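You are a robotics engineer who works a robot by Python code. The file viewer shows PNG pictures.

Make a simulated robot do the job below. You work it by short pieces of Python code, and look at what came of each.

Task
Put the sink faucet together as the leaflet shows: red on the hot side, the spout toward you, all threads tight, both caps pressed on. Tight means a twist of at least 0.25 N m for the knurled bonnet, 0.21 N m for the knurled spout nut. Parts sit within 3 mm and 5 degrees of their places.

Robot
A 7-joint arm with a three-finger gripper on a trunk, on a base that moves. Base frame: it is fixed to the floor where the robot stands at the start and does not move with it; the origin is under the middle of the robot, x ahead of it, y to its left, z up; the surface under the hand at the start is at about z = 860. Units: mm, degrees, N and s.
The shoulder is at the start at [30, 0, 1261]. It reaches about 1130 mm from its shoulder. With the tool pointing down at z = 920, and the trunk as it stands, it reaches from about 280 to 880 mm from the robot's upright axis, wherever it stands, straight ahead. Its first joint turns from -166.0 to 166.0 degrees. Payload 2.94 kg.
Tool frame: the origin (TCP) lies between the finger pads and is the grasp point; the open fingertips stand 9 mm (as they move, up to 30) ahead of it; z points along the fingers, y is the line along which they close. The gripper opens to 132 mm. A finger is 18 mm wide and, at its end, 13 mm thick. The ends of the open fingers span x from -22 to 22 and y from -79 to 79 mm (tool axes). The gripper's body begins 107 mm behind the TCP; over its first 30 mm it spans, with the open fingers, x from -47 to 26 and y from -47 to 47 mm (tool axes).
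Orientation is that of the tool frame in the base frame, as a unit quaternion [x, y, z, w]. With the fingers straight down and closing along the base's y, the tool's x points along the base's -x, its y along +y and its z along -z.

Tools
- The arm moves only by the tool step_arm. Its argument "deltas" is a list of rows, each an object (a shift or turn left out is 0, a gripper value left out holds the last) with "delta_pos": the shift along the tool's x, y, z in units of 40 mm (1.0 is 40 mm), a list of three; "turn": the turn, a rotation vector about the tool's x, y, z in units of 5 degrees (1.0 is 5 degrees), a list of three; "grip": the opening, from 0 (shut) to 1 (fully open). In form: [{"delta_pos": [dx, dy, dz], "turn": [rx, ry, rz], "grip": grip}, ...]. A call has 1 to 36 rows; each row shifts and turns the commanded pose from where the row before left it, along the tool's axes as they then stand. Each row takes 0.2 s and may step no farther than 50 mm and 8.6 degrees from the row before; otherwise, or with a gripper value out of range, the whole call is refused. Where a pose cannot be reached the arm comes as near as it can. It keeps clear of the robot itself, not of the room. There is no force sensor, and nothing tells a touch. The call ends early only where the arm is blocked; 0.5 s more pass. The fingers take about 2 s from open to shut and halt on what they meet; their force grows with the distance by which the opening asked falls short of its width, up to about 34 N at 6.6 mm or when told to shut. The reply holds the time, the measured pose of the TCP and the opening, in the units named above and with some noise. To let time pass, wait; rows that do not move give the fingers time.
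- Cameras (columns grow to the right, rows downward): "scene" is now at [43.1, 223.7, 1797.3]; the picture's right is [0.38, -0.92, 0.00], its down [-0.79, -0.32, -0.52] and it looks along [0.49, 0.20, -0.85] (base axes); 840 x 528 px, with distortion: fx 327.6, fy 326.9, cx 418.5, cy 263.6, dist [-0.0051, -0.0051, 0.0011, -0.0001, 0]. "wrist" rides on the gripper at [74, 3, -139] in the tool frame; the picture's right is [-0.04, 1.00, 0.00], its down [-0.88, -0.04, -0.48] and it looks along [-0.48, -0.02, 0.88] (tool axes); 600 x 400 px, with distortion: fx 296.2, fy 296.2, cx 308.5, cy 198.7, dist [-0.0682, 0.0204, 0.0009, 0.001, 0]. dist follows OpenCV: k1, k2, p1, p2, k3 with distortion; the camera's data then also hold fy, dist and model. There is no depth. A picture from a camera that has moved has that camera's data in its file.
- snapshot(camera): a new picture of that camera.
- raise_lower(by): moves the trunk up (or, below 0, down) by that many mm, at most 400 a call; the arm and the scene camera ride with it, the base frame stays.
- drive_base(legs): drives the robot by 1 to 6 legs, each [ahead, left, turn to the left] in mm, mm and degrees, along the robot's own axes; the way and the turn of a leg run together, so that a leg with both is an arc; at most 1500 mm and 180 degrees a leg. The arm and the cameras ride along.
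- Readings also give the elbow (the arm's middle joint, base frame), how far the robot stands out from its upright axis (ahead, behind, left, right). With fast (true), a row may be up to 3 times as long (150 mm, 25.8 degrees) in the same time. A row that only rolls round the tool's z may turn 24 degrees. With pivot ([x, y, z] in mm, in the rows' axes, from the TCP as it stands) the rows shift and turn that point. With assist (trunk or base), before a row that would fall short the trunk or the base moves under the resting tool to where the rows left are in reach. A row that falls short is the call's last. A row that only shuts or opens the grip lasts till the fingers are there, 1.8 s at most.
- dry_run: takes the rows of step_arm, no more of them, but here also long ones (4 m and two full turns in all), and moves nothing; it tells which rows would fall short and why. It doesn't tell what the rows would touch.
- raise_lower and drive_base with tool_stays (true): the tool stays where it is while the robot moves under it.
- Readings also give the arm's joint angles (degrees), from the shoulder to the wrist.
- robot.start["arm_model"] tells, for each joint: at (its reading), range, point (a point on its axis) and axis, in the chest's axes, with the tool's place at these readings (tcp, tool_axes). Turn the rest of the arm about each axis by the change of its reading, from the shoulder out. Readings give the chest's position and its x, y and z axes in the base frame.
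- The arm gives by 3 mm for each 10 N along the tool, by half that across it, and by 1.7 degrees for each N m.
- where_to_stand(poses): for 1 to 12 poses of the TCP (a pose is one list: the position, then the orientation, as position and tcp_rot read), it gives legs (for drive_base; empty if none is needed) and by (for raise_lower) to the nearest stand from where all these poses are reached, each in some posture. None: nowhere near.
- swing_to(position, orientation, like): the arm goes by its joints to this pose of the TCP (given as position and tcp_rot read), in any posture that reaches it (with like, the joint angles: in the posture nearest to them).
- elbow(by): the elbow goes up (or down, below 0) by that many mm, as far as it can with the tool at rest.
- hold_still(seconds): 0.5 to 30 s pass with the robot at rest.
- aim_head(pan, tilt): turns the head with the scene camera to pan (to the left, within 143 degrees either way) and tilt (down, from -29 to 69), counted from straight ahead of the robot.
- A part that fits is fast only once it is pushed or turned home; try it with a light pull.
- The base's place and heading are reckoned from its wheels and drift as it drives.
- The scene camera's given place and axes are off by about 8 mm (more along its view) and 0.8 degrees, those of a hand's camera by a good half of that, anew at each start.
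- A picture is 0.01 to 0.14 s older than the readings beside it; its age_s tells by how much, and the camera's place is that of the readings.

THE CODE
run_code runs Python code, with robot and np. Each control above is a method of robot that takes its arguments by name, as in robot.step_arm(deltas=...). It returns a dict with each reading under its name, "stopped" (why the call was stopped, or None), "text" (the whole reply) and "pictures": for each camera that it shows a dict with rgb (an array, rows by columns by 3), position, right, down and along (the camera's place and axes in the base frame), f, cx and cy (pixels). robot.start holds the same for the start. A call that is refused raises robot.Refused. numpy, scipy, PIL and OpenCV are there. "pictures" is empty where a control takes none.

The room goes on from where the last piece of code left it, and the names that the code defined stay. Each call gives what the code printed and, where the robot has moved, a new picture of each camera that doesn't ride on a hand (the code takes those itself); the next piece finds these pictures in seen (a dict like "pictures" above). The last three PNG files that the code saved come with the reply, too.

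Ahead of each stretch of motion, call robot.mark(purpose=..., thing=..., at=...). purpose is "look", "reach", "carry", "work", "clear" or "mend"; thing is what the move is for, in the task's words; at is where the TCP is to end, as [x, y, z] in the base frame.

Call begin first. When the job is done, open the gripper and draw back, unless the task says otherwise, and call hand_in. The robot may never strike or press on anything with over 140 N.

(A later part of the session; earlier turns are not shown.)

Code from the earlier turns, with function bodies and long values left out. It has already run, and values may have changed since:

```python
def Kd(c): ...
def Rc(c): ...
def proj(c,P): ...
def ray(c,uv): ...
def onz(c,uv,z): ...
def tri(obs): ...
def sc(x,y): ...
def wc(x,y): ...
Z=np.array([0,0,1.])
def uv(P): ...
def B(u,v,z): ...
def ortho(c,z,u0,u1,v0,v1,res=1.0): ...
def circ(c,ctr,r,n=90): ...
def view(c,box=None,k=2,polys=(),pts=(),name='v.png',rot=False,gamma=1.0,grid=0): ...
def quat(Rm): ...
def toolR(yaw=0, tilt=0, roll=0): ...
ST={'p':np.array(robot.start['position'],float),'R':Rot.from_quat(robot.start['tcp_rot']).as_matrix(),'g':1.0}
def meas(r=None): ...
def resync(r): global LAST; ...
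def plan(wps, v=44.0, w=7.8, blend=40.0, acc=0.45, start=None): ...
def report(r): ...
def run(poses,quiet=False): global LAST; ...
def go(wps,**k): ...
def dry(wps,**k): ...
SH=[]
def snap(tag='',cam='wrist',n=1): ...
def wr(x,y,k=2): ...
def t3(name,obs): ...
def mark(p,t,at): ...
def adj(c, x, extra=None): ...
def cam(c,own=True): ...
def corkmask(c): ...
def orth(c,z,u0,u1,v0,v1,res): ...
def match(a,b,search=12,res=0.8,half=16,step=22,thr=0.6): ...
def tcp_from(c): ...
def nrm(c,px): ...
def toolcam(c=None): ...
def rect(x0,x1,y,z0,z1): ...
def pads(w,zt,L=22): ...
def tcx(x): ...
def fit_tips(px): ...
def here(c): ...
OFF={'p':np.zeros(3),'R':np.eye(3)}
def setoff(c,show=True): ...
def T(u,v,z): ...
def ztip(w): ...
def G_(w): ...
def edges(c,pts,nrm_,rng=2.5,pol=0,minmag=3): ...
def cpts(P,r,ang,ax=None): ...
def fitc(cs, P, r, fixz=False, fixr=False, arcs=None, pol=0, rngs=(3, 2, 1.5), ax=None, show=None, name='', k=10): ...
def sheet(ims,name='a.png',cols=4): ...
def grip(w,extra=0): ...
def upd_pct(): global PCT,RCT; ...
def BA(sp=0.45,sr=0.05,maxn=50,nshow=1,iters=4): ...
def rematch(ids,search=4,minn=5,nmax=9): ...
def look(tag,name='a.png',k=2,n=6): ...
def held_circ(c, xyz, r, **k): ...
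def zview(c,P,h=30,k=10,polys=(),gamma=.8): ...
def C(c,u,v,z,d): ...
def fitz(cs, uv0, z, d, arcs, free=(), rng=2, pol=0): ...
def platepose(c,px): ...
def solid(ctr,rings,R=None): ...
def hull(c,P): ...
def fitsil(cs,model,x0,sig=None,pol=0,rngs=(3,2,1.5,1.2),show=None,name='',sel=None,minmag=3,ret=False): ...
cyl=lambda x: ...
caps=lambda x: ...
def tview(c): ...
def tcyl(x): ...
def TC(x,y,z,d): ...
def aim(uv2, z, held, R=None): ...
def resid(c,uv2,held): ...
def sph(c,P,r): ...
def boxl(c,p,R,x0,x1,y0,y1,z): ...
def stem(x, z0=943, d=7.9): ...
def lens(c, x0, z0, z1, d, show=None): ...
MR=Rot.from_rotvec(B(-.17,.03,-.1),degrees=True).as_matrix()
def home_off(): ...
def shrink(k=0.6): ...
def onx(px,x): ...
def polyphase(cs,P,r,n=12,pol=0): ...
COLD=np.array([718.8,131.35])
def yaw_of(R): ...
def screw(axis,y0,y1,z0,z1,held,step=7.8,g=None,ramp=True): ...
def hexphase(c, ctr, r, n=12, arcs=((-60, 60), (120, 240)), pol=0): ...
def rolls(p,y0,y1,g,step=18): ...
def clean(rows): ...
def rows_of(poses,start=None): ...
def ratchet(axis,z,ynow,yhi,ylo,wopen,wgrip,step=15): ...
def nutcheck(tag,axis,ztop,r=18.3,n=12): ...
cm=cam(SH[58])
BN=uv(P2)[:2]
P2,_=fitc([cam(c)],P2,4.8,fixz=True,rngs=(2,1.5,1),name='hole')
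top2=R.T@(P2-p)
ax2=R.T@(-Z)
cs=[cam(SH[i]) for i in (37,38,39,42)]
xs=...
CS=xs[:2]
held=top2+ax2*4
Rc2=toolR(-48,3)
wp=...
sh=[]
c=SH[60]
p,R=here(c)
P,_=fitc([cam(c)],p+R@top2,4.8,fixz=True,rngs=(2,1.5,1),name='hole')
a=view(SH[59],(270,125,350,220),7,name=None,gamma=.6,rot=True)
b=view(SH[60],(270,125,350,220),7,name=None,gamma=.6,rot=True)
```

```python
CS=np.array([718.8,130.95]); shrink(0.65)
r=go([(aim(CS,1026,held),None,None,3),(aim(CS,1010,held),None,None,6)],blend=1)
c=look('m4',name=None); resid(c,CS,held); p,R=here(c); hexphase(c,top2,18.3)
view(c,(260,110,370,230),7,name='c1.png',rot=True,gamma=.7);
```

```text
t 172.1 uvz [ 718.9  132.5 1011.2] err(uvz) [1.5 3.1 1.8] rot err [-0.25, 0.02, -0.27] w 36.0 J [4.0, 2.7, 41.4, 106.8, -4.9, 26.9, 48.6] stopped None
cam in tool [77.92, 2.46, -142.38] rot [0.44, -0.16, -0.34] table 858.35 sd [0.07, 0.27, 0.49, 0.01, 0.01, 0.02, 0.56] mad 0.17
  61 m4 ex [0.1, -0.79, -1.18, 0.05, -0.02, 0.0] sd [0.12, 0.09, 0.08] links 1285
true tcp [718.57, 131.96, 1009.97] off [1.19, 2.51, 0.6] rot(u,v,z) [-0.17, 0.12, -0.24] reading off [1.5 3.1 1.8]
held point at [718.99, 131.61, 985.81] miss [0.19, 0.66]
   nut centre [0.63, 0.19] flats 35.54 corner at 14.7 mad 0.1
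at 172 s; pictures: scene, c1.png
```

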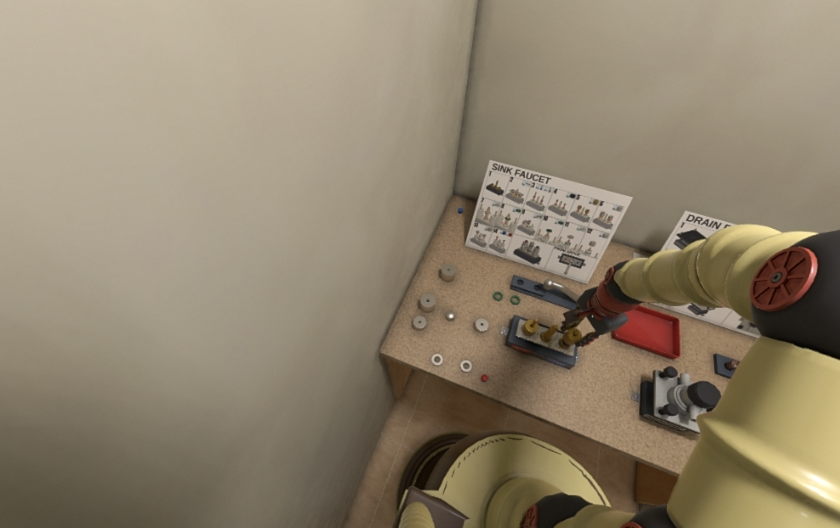

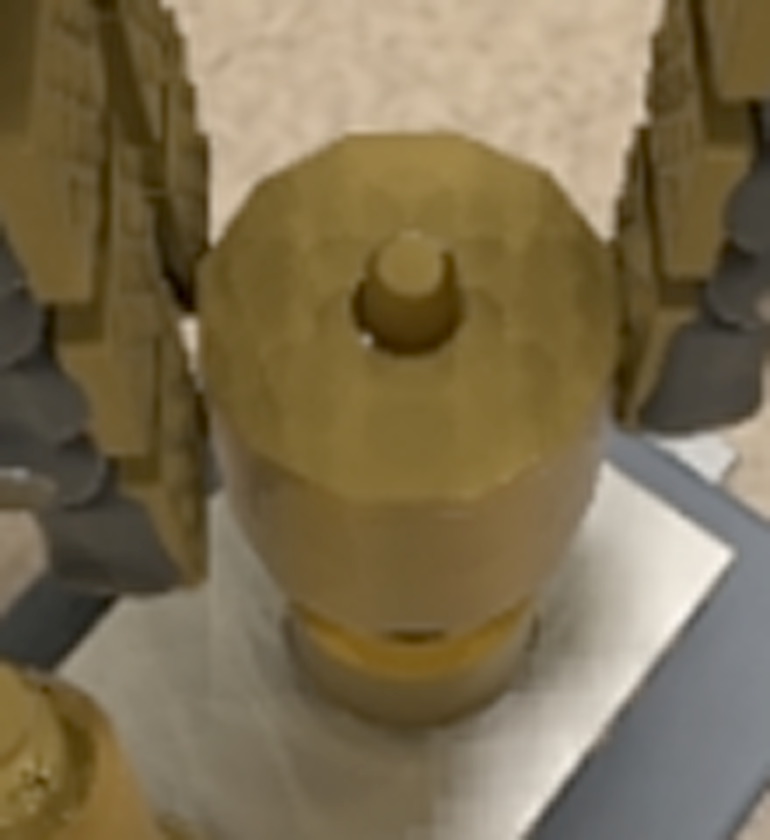

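```python
held=top2+ax2*31.9; shrink(0.6)
r=go([(aim(COLD,987,held),None,None)],v=10)
c=look('m5',name=None); q=resid(c,COLD,held); shrink(0.75)
r=go([(aim(COLD,985.5,held),None,None,3),(aim(COLD,975.7,held),None,None,4)],blend=.5)
c=look('m6',name=None); q=resid(c,COLD,held); hexphase(c,top2,18.3)
view(c,(200,60,430,260),5,name='c2.png',rot=True,gamma=.7);
```

```text
t 173.2 uvz [719.1 132.3 987.6] err(uvz) [1.6 3.1 0.8] rot err [-0.26, 0.03, -0.16] w 36.0 J [4.1, 4.9, 42.9, 105.9, -5.4, 24.3, 49.1] stopped None
cam in tool [77.92, 2.45, -142.37] rot [0.44, -0.17, -0.34] table 858.37 sd [0.07, 0.27, 0.48, 0.01, 0.01, 0.02, 0.56] mad 0.17
  62 m5 ex [0.17, -0.38, -0.71, -0.01, 0.03, -0.06] sd [0.11, 0.09, 0.07] links 1511
true tcp [718.4, 131.78, 986.67] off [0.9, 2.57, -0.13] rot(u,v,z) [-0.17, 0.19, -0.23] reading off [1.6 3.1 0.8]
held point at [718.68, 131.34, 934.61] miss [-0.12, -0.01]
t 174.5 uvz [719.1 131.3 978.5] err(uvz) [1.4 2.1 2.6] rot err [-0.14, 0.01, -0.16] w 36.0 J [4.1, 5.8, 43.4, 105.3, -5.5, 23.3, 49.2] stopped None
cam in tool [77.93, 2.44, -142.39] rot [0.44, -0.17, -0.34] table 858.4 sd [0.07, 0.27, 0.48, 0.01, 0.01, 0.02, 0.56] mad 0.17
  63 m6 ex [-0.17, 0.34, -0.46, -0.03, 0.01, -0.06] sd [0.11, 0.09, 0.07] links 1633
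true tcp [718.67, 131.46, 977.93] off [0.98, 2.27, 2.04] rot(u,v,z) [-0.12, 0.08, -0.23] reading off [1.4 2.1 2.6]
held point at [719.05, 131.06, 925.87] miss [0.25, -0.29]
   nut centre [0.73, 0.18] flats 35.71 corner at 14.3 mad 0.1
at 175 s; pictures: scene, c2.png
```

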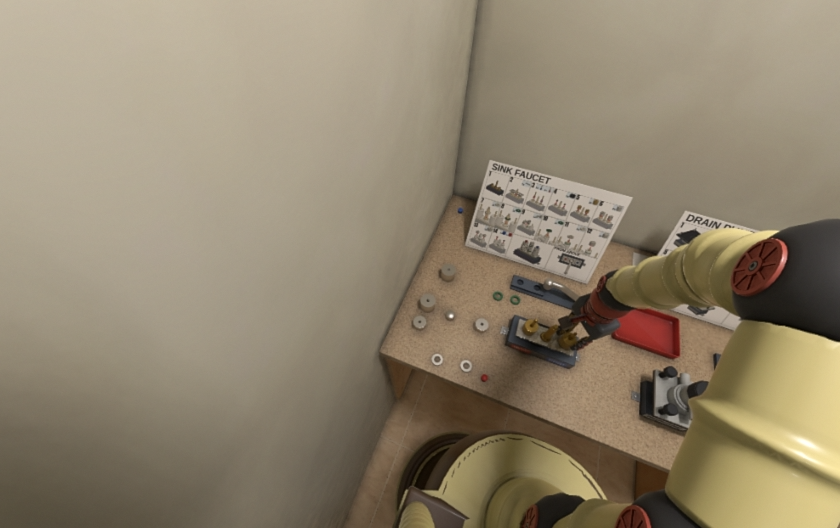

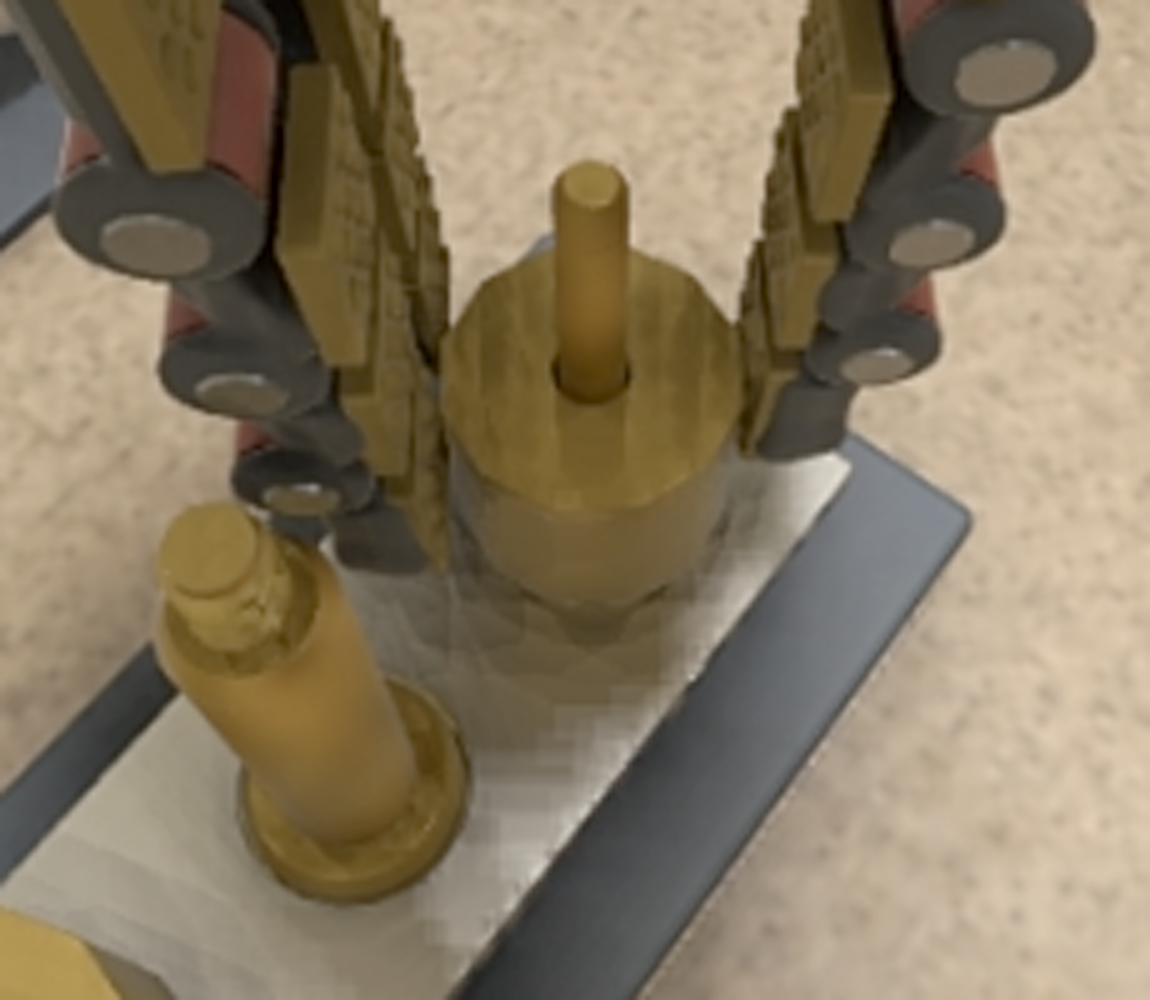

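```python
def screw(axis,y0,y1,z0,z1,held,step=7.8,g=None,tilt=0):
    n=max(1,int(np.ceil(abs(y1-y0)/step))); sp=np.r_[.5,np.ones(n-1),.5] if n>2 else np.ones(n)
    s=np.cumsum(sp)/sp.sum(); P=[]
    for f in s:
        R=toolR(y0+(y1-y0)*f,tilt); P.append((aim(axis,z0+(z1-z0)*f,held,R),R,ST['g'] if g is None else G_(g)))
    return run(P)
mark('work','bonnet',B(*COLD,975))
OFF['p']=B(0.85,2.5,-0.3); OFF['R']=MR.copy()
screw(COLD,-48,-158,975.6,975.2,held,tilt=3)
c=look('m7',name=None); q=resid(c,COLD,held); hexphase(c,top2,18.3)
view(c,(200,60,470,260),5,name='c1.png',rot=True,gamma=.7);
```

```text
t 178.0 uvz [718.9 130.9 977.6] err(uvz) [0.5 1.5 2.1] rot err [-0.15, 0.27, 0.2] w 36.0 J [4.6, 6.8, 45.1, 100.2, -2.6, 30.7, 155.6] stopped None
cam in tool [77.93, 2.43, -142.43] rot [0.43, -0.17, -0.34] table 858.45 sd [0.07, 0.27, 0.48, 0.01, 0.01, 0.02, 0.56] mad 0.17
  64 m7 ex [0.17, 0.3, -0.21, -0.0, -0.04, -0.01] sd [0.14, 0.11, 0.08] links 772
true tcp [719.22, 131.34, 977.35] off [0.82, 2.0, 1.85] rot(u,v,z) [0.0, 0.26, 0.17] reading off [0.5 1.5 2.1]
held point at [718.56, 131.01, 925.29] miss [-0.24, -0.34]
   nut centre [0.67, 0.16] flats 35.63 corner at 16.8 mad 0.19
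at 178 s; pictures: scene, c1.png
```

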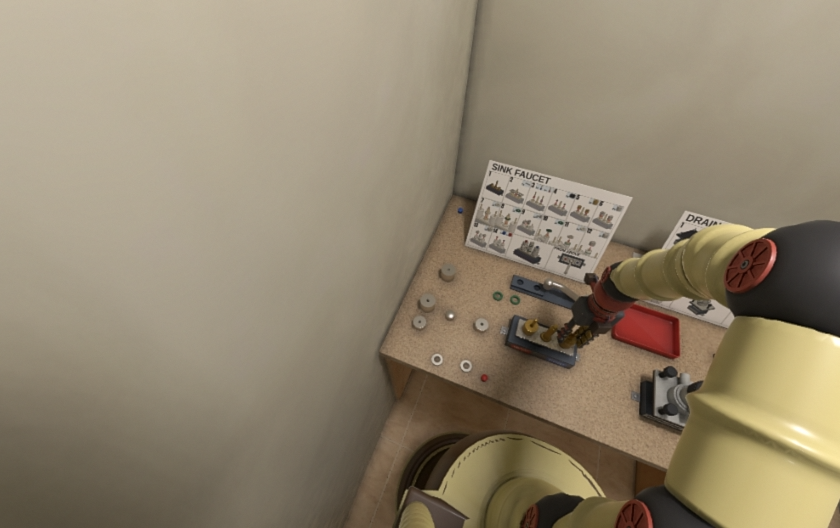

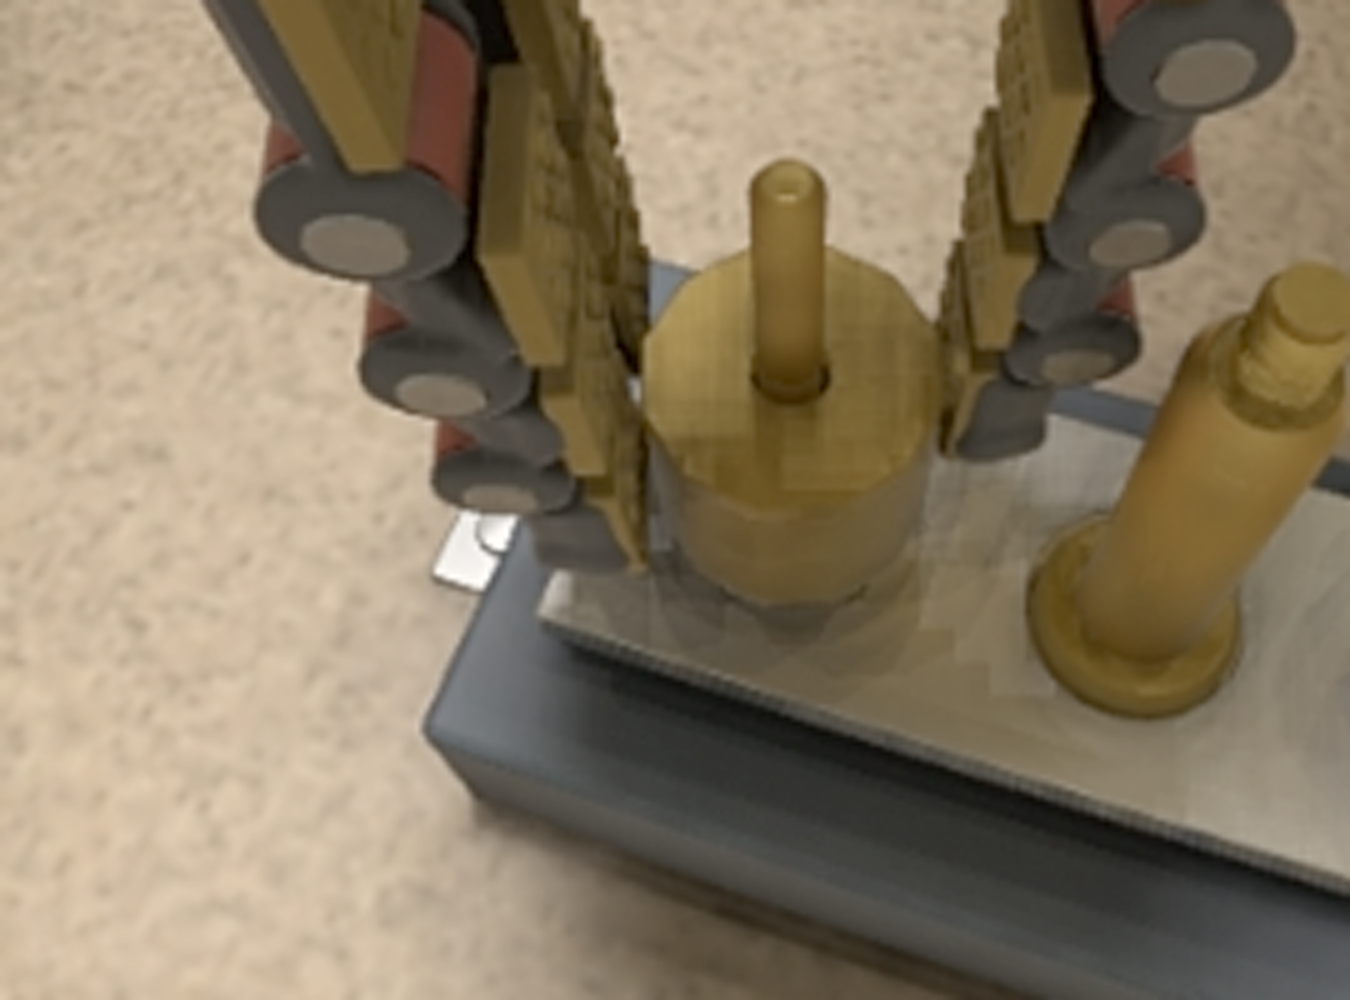

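```python
OFF['p']=B(0.75,2.5,-0.4); OFF['R']=MR.copy()
p=aim(COLD,974.3,(0,0.2,25),toolR(-100))
P=[(ST['p'],ST['R'],G_(42)),(p,toolR(-151),G_(43))]+rolls(p,-151,-40.5,43,22)+[(p,toolR(-40.5),G_(32))]+rolls(p,-40.5,-160.5,32,20)
run(P); zt_=957.75-0.42*230/90
c,lag,ph=nutcheck('m8',COLD,zt_)
```

```text
t 183.2 uvz [719.1 131.7 974.8] err(uvz) [1.2 2.7 0.1] rot err [0.0, 0.26, -0.12] w 36.1 J [5.5, 5.6, 45.5, 102.3, 0.2, 26.5, 155.1] stopped None
cam in tool [77.94, 2.43, -142.44] rot [0.43, -0.17, -0.34] table 858.46 sd [0.07, 0.27, 0.48, 0.01, 0.01, 0.02, 0.56] mad 0.17
  65 m8 ex [0.5, -0.19, 0.14, -0.03, -0.03, 0.0] sd [0.13, 0.1, 0.07] links 930
true tcp [719.26, 131.4, 974.76] off [1.4, 2.44, 0.06] rot(u,v,z) [0.03, 0.17, -0.1] reading off [1.2 2.7 0.1]
   nut centre [-0.79, 0.17] flats 36.13 corner at 13.9 mad 0.12
   axis in tool [-0.41, -0.08, 18.09] yaw -160.6 lag -0.1 corner dir (bench) 5.5
at 183 s; pictures: scene, a.png
```

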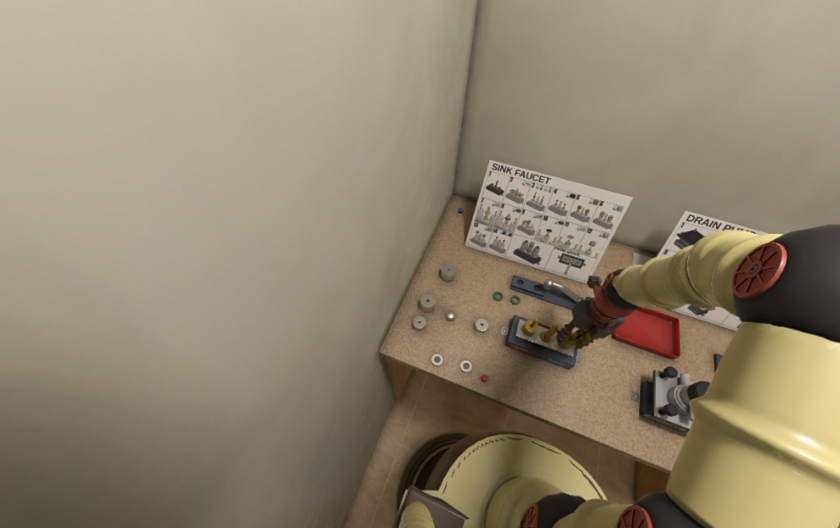

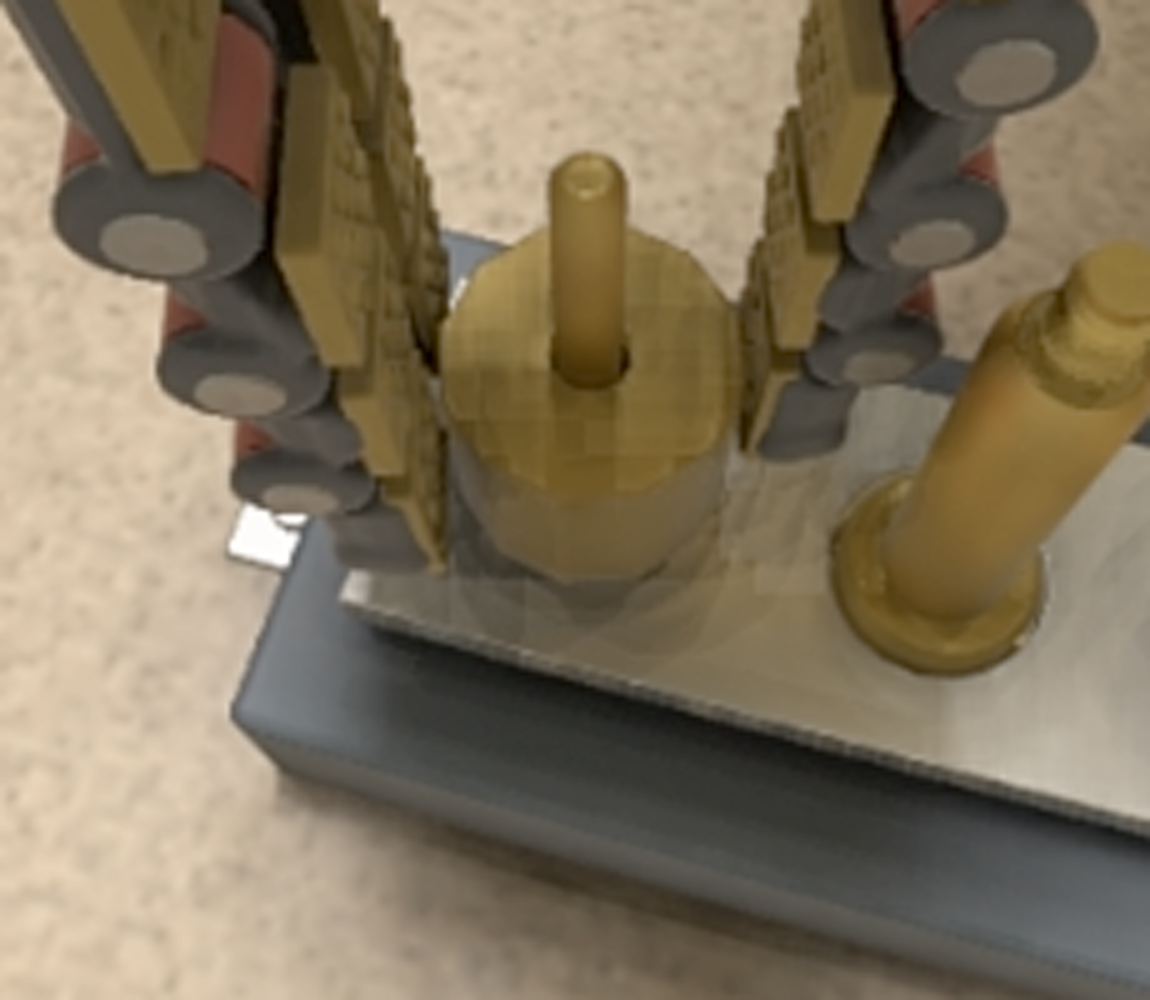

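```python
def cyc(p,ylo,yhi,wo,wg,step=20):
    return [(p,toolR(ylo),G_(wo))]+rolls(p,ylo,yhi,wo,22)+[(p,toolR(yhi),G_(wg))]+rolls(p,yhi,ylo,wg,step)
p=ST['p']
for k in range(3):
    run(cyc(p,-160.5,-40.5,43,32)*2); zt_-=0.42*240/90
    c,lag,ph=nutcheck('m9',COLD,zt_)
    if lag>0.25 or abs(ph-15)>3: break
print(k+1,zt_)
```

```text
t 193.1 uvz [718.5 131.6 974.8] err(uvz) [0.7 2.6 0.1] rot err [-0.2, 0.16, -0.43] w 36.1 J [5.4, 6.4, 44.5, 102.7, -0.2, 26.5, 155.9] stopped None
cam in tool [77.94, 2.44, -142.44] rot [0.43, -0.17, -0.34] table 858.47 sd [0.07, 0.27, 0.48, 0.01, 0.01, 0.02, 0.56] mad 0.17
  66 m9 ex [-0.07, -0.3, -0.03, -0.02, 0.07, 0.03] sd [0.12, 0.1, 0.07] links 1181
true tcp [718.68, 131.23, 974.81] off [0.81, 2.27, 0.11] rot(u,v,z) [-0.11, 0.31, -0.36] reading off [0.7 2.6 0.1]
   nut centre [-0.09, 0.17] flats 36.08 corner at 15.2 mad 0.2
   axis in tool [0.27, -0.07, 19.25] yaw -160.86 lag -0.36 corner dir (bench) 3.9
t 202.5 uvz [718.9 131.6 975.1] err(uvz) [1.  2.6 0.4] rot err [-0.1, 0.21, -0.02] w 36.1 J [5.5, 6.9, 43.5, 103.5, 0.2, 26.0, 154.9] stopped None
cam in tool [77.94, 2.45, -142.44] rot [0.43, -0.17, -0.35] table 858.48 sd [0.07, 0.27, 0.48, 0.01, 0.01, 0.02, 0.56] mad 0.17
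  67 m9 ex [-0.36, -0.2, -0.06, 0.06, -0.02, 0.2] sd [0.12, 0.1, 0.07] links 1385
true tcp [719.12, 131.29, 975.05] off [1.25, 2.33, 0.35] rot(u,v,z) [0.07, 0.12, 0.15] reading off [1.  2.6 0.4]
   nut centre [-0.62, 0.23] flats 36.27 corner at 15.2 mad 0.19
   axis in tool [-0.25, -0.12, 20.61] yaw -160.35 lag 0.15 corner dir (bench) 4.5
t 212.4 uvz [716.8 131.4 975.1] err(uvz) [-1.1  2.4  0.4] rot err [-0.2, 0.16, -0.53] w 36.0 J [5.4, 7.2, 43.1, 103.8, -0.2, 25.9, 155.8] stopped None
cam in tool [77.96, 2.45, -142.45] rot [0.43, -0.17, -0.34] table 858.51 sd [0.07, 0.27, 0.48, 0.01, 0.01, 0.02, 0.56] mad 0.17
  68 m9 ex [0.72, 0.1, -0.23, -0.03, -0.06, -0.07] sd [0.11, 0.1, 0.07] links 1516
true tcp [718.06, 131.04, 974.41] off [0.19, 2.08, -0.29] rot(u,v,z) [-0.11, 0.23, -0.53] reading off [-1.1  2.4  0.4]
   nut centre [0.44, 0.19] flats 36.24 corner at 14.8 mad 0.12
   axis in tool [0.9, -0.07, 21.09] yaw -161.03 lag -0.53 corner dir (bench) 4.2
3 953.3166666666666
at 212 s; pictures: scene, a.png
```

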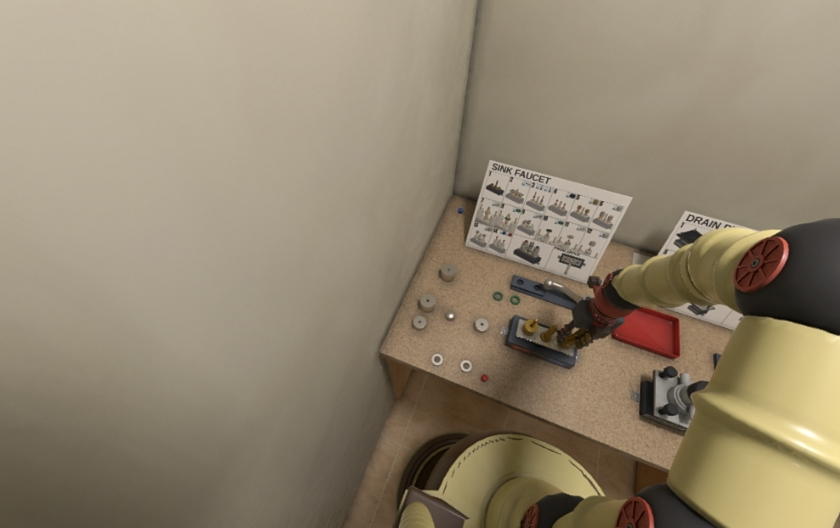

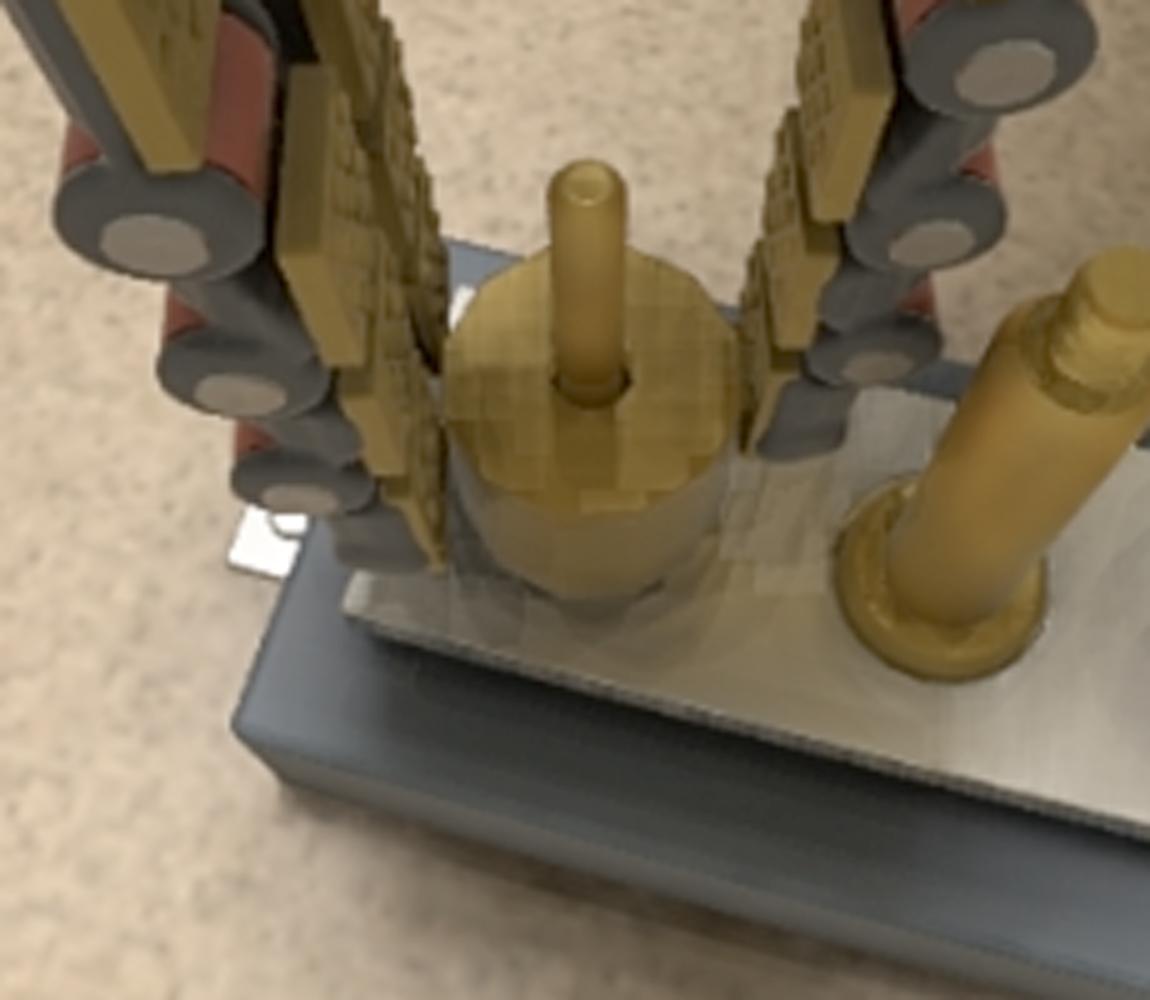

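```python
run([(p,toolR(-160.5),G_(43))]+rolls(p,-160.5,-40.5,43,22)+[(p,toolR(-40.5),G_(20))]+rolls(p,-40.5,-130.5,20,15))
zt_-=0.42; c,lag,ph=nutcheck('m10',COLD,zt_); yw=-130.5
```

```text
t 217.4 uvz [719.7 130.6 975. ] err(uvz) [1.8 1.6 0.3] rot err [0.01, 0.16, 0.04] w 36.0 J [5.4, 7.2, 43.0, 103.8, 0.0, 26.0, 125.0] stopped None
cam in tool [77.96, 2.44, -142.45] rot [0.43, -0.17, -0.34] table 858.51 sd [0.07, 0.27, 0.48, 0.01, 0.01, 0.02, 0.56] mad 0.17
  69 m10 ex [-0.43, -0.11, 0.39, -0.02, -0.02, 0.08] sd [0.1, 0.08, 0.07] links 1211
true tcp [718.78, 131.02, 975.27] off [0.91, 2.06, 0.57] rot(u,v,z) [0.01, 0.19, 0.17] reading off [1.8 1.6 0.3]
   nut centre [-0.21, 0.07] flats 36.56 corner at 14.6 mad 0.19
   axis in tool [0.31, -0.14, 22.37] yaw -130.33 lag 0.17 corner dir (bench) 5.1
at 217 s; pictures: scene, a.png
```

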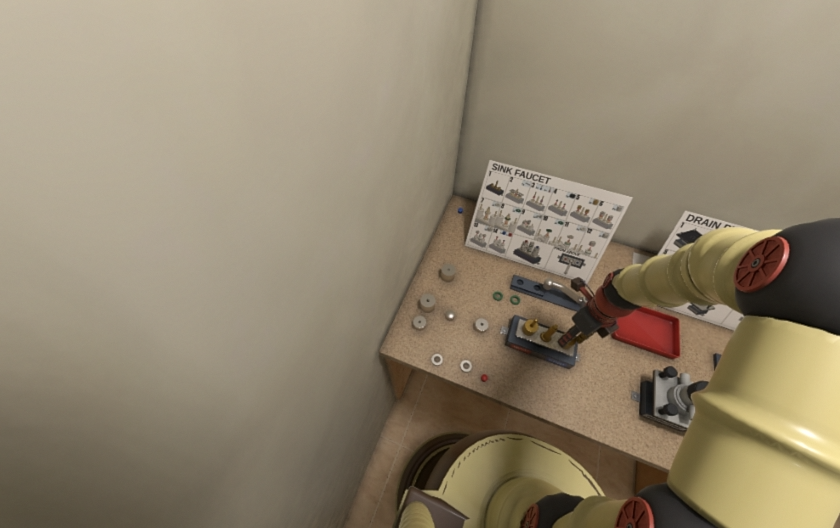

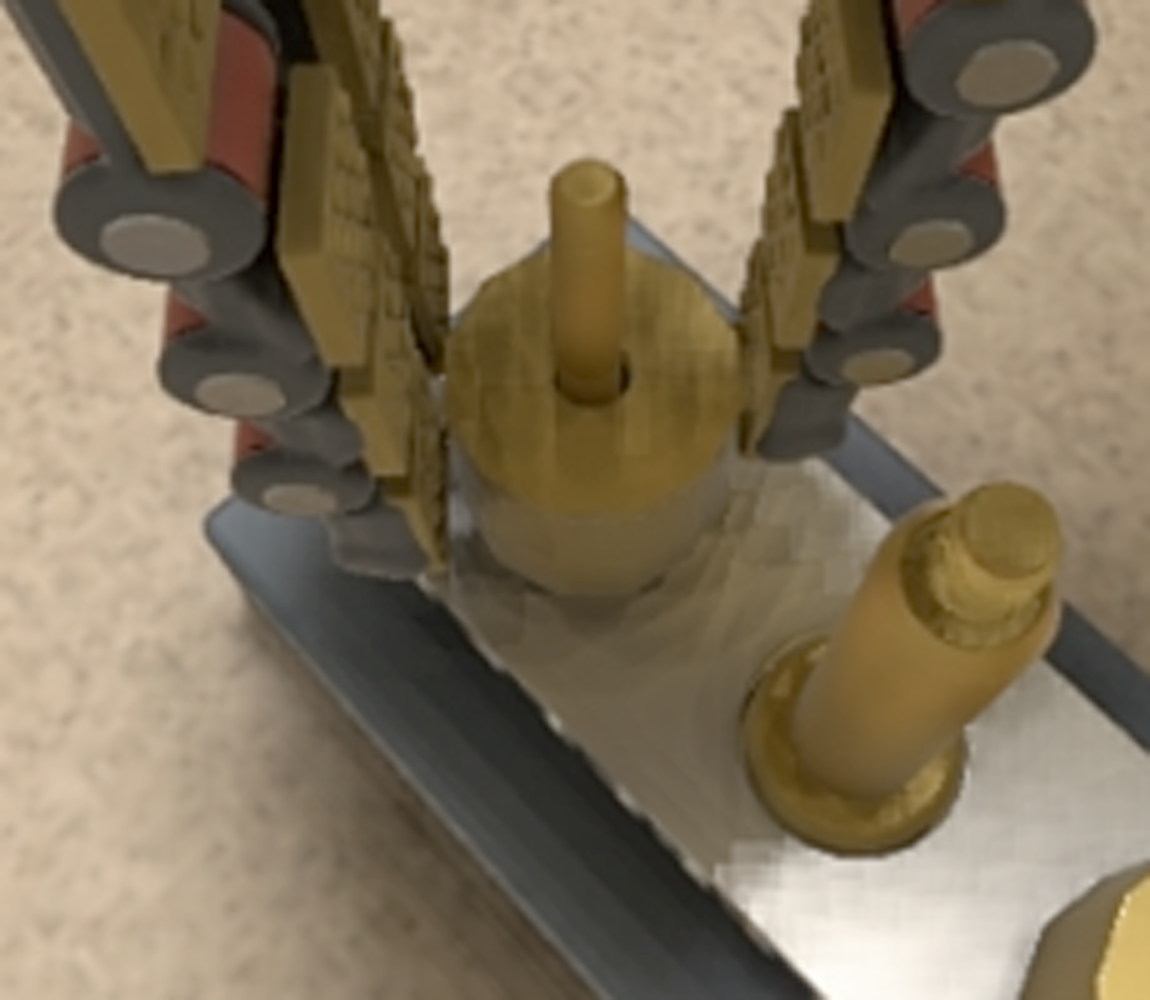

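```python
run(rolls(p,-130.5,-160.5,20,8)); zt_-=0.14; c,lag,ph=nutcheck('m11',COLD,zt_)
```

```text
t 218.6 uvz [719.7 130.6 974.9] err(uvz) [1.8 1.6 0.2] rot err [-0.15, 0.05, 0.39] w 36.0 J [5.5, 7.2, 43.0, 103.8, 0.1, 25.9, 154.7] stopped None
cam in tool [77.94, 2.42, -142.44] rot [0.43, -0.17, -0.35] table 858.5 sd [0.06, 0.27, 0.48, 0.01, 0.01, 0.02, 0.56] mad 0.17
  70 m11 ex [-0.12, 0.52, 0.23, 0.07, 0.0, 0.04] sd [0.11, 0.09, 0.07] links 1723
true tcp [718.73, 131.19, 975.1] off [0.87, 2.23, 0.4] rot(u,v,z) [-0.02, 0.14, 0.37] reading off [1.8 1.6 0.2]
   nut centre [-0.23, 0.01] flats 36.24 corner at 14.6 mad 0.17
   axis in tool [0.17, -0.12, 22.34] yaw -160.13 lag 0.37 corner dir (bench) 5.2
at 219 s; pictures: scene, a.png
```

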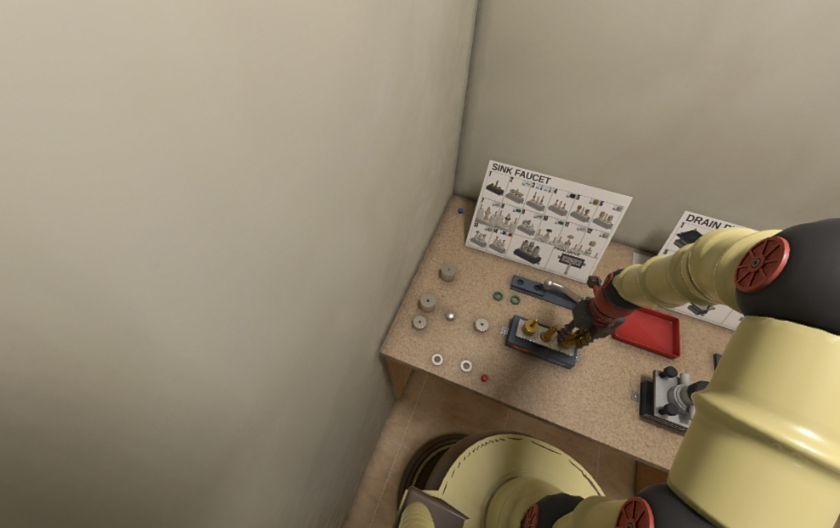

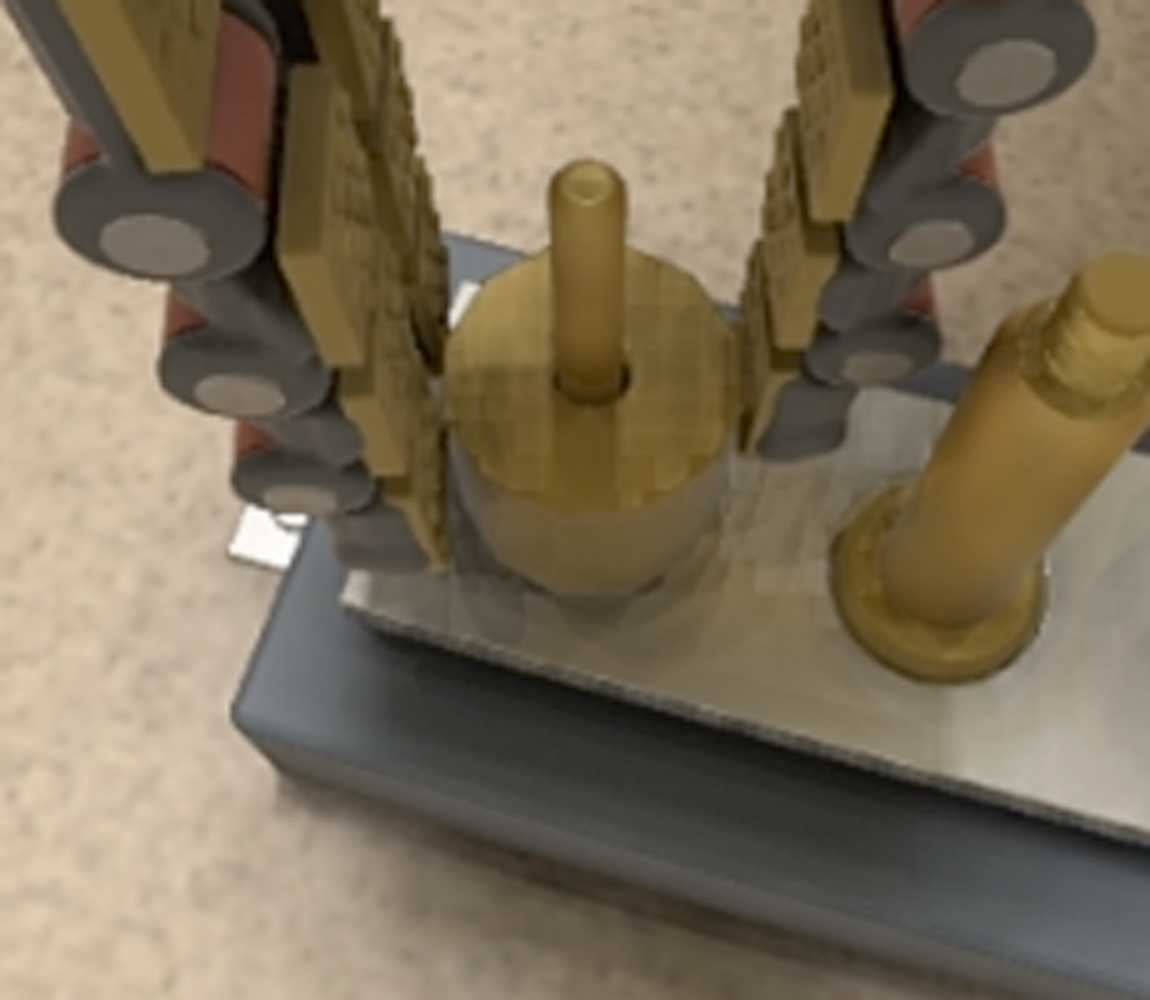

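```python
run([(p,toolR(-160.5),G_(43))]+rolls(p,-160.5,-70.5,43,22)+[(p,toolR(-70.5),G_(20))]+rolls(p,-70.5,-91.5,20,5))
zt_-=0.1; c,lag,ph=nutcheck('m12',COLD,zt_)
```

```text
t 223.2 uvz [719.8 129.7 976. ] err(uvz) [2.  0.7 1.3] rot err [-0.43, -0.28, 0.47] w 36.0 J [5.3, 7.1, 43.1, 104.1, -0.8, 25.5, 86.6] stopped None
cam in tool [77.94, 2.41, -142.45] rot [0.43, -0.16, -0.35] table 858.53 sd [0.06, 0.27, 0.48, 0.01, 0.01, 0.02, 0.56] mad 0.17
  71 m12 ex [-0.71, -0.33, -0.34, -0.01, 0.0, -0.0] sd [0.09, 0.08, 0.07] links 986
true tcp [718.75, 130.22, 974.69] off [0.88, 1.26, -0.01] rot(u,v,z) [-0.39, -0.02, 0.44] reading off [2.  0.7 1.3]
   nut centre [0.73, 0.21] flats 36.38 corner at 14.0 mad 0.1
   axis in tool [1.28, 0.02, 22.03] yaw -91.06 lag 0.44 corner dir (bench) 14.9
at 223 s; pictures: scene, a.png
```

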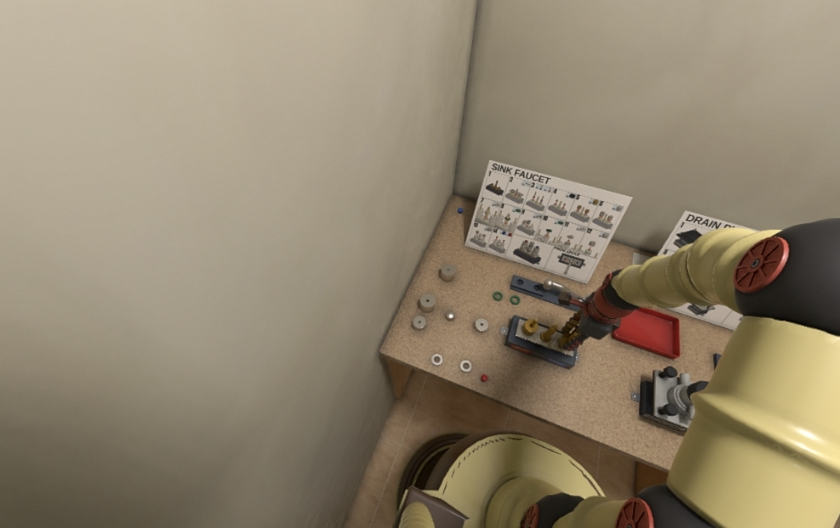

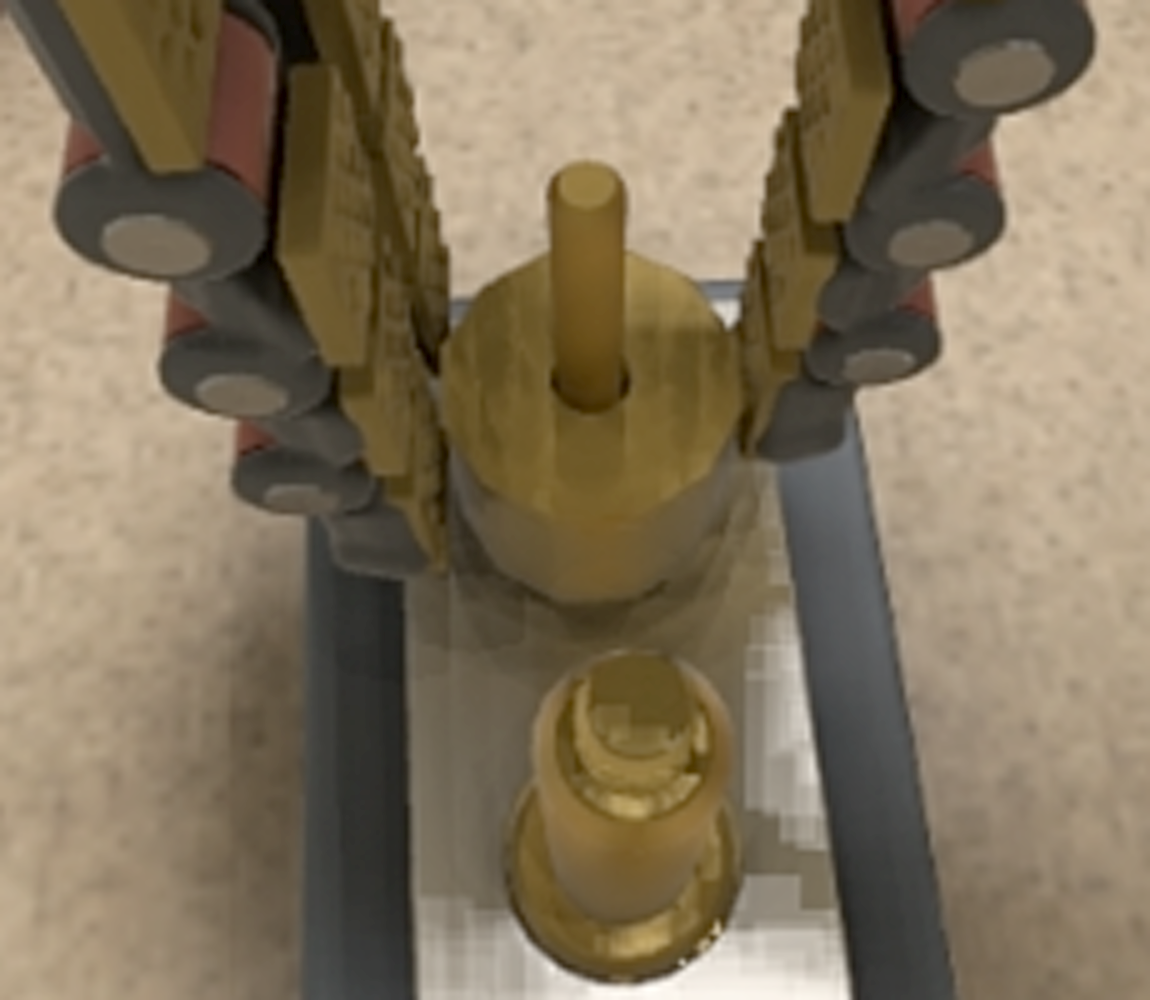

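```python
run(rolls(p,-91.5,-103.5,20,4)); c,lag,ph=nutcheck('m13',COLD,zt_)
```

```text
t 224.3 uvz [719.6 129.7 976. ] err(uvz) [1.8 0.8 1.3] rot err [-0.29, -0.21, 0.44] w 36.0 J [5.3, 7.0, 43.1, 104.1, -0.6, 25.5, 98.4] stopped None
cam in tool [77.94, 2.39, -142.45] rot [0.43, -0.16, -0.35] table 858.55 sd [0.06, 0.27, 0.48, 0.01, 0.01, 0.02, 0.56] mad 0.17
  72 m13 ex [-0.82, 0.25, -0.9, 0.05, -0.06, 0.04] sd [0.11, 0.08, 0.07] links 1075
true tcp [718.51, 130.26, 974.68] off [0.65, 1.3, -0.02] rot(u,v,z) [-0.3, -0.05, 0.46] reading off [1.8 0.8 1.3]
   nut centre [0.71, 0.2] flats 36.36 corner at 13.9 mad 0.1
   axis in tool [1.24, -0.01, 22.02] yaw -103.04 lag 0.46 corner dir (bench) 3.1
at 224 s; pictures: scene, a.png
```

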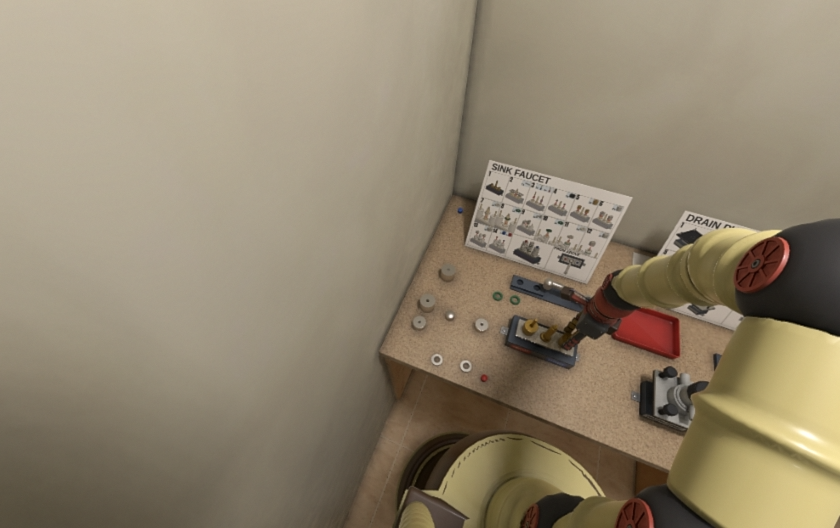

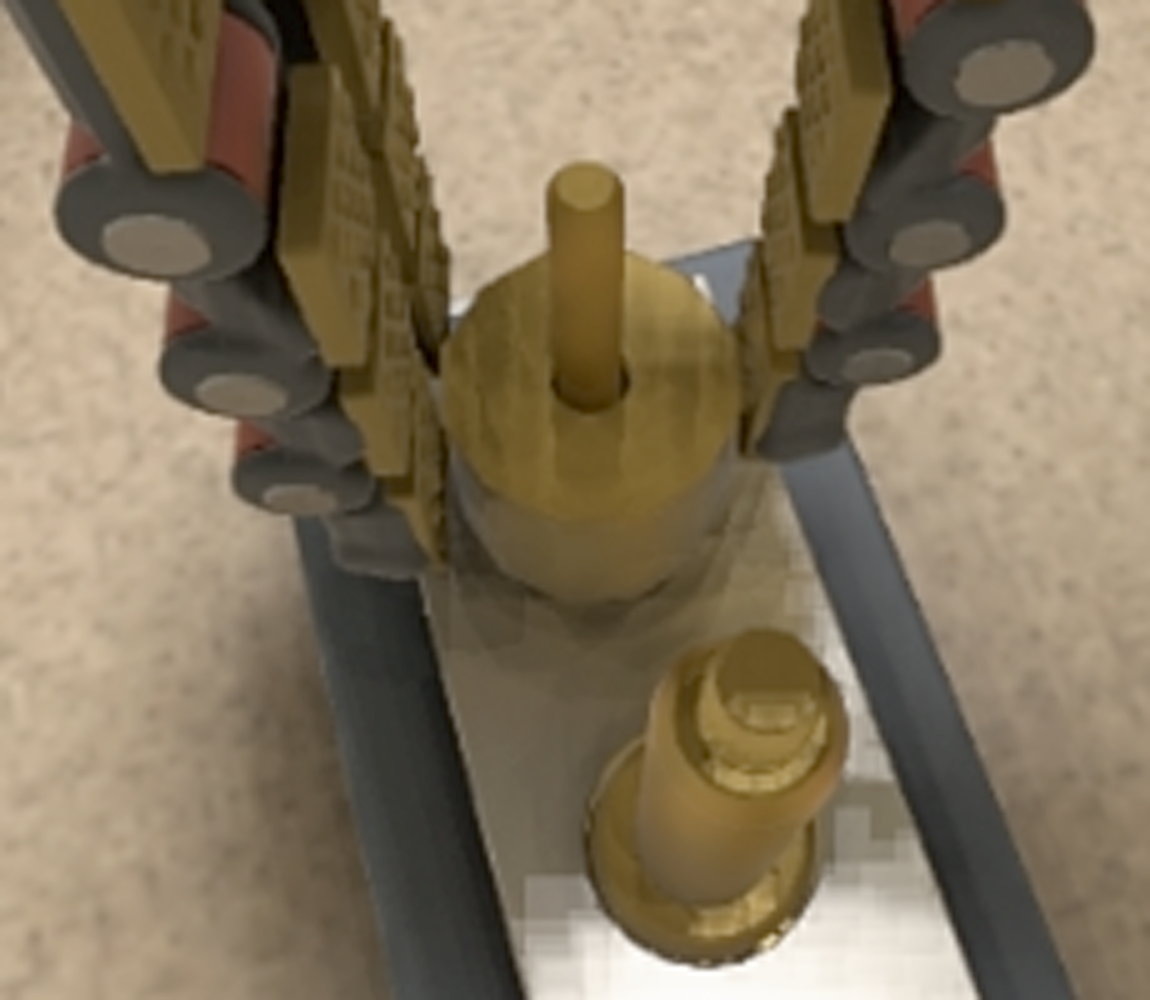

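```python
yw=-103.5
for k in range(3):
    run(rolls(p,yw,yw-15,20,5)); yw-=15; c,lag,ph=nutcheck('m14',COLD,zt_)
    if lag>0.85 or abs(ph-14)>2.5: break
print(yw)
```

```text
t 225.6 uvz [719.4 129.9 976. ] err(uvz) [1.5 0.9 1.3] rot err [-0.25, 0.07, 0.2] w 36.0 J [5.4, 7.2, 43.0, 103.9, -0.2, 25.8, 113.1] stopped None
cam in tool [77.94, 2.37, -142.44] rot [0.43, -0.16, -0.35] table 858.56 sd [0.06, 0.27, 0.48, 0.01, 0.01, 0.02, 0.56] mad 0.17
  73 m14 ex [-0.56, 0.51, -0.28, -0.05, -0.01, 0.08] sd [0.1, 0.08, 0.06] links 1288
true tcp [718.26, 130.44, 974.69] off [0.4, 1.48, -0.01] rot(u,v,z) [-0.17, 0.24, 0.29] reading off [1.5 0.9 1.3]
   nut centre [0.71, 0.37] flats 36.37 corner at 11.0 mad 0.12
   axis in tool [1.15, 0.09, 22.03] yaw -118.21 lag 0.29 corner dir (bench) 20.8
-118.5
at 226 s; pictures: scene, a.png
```

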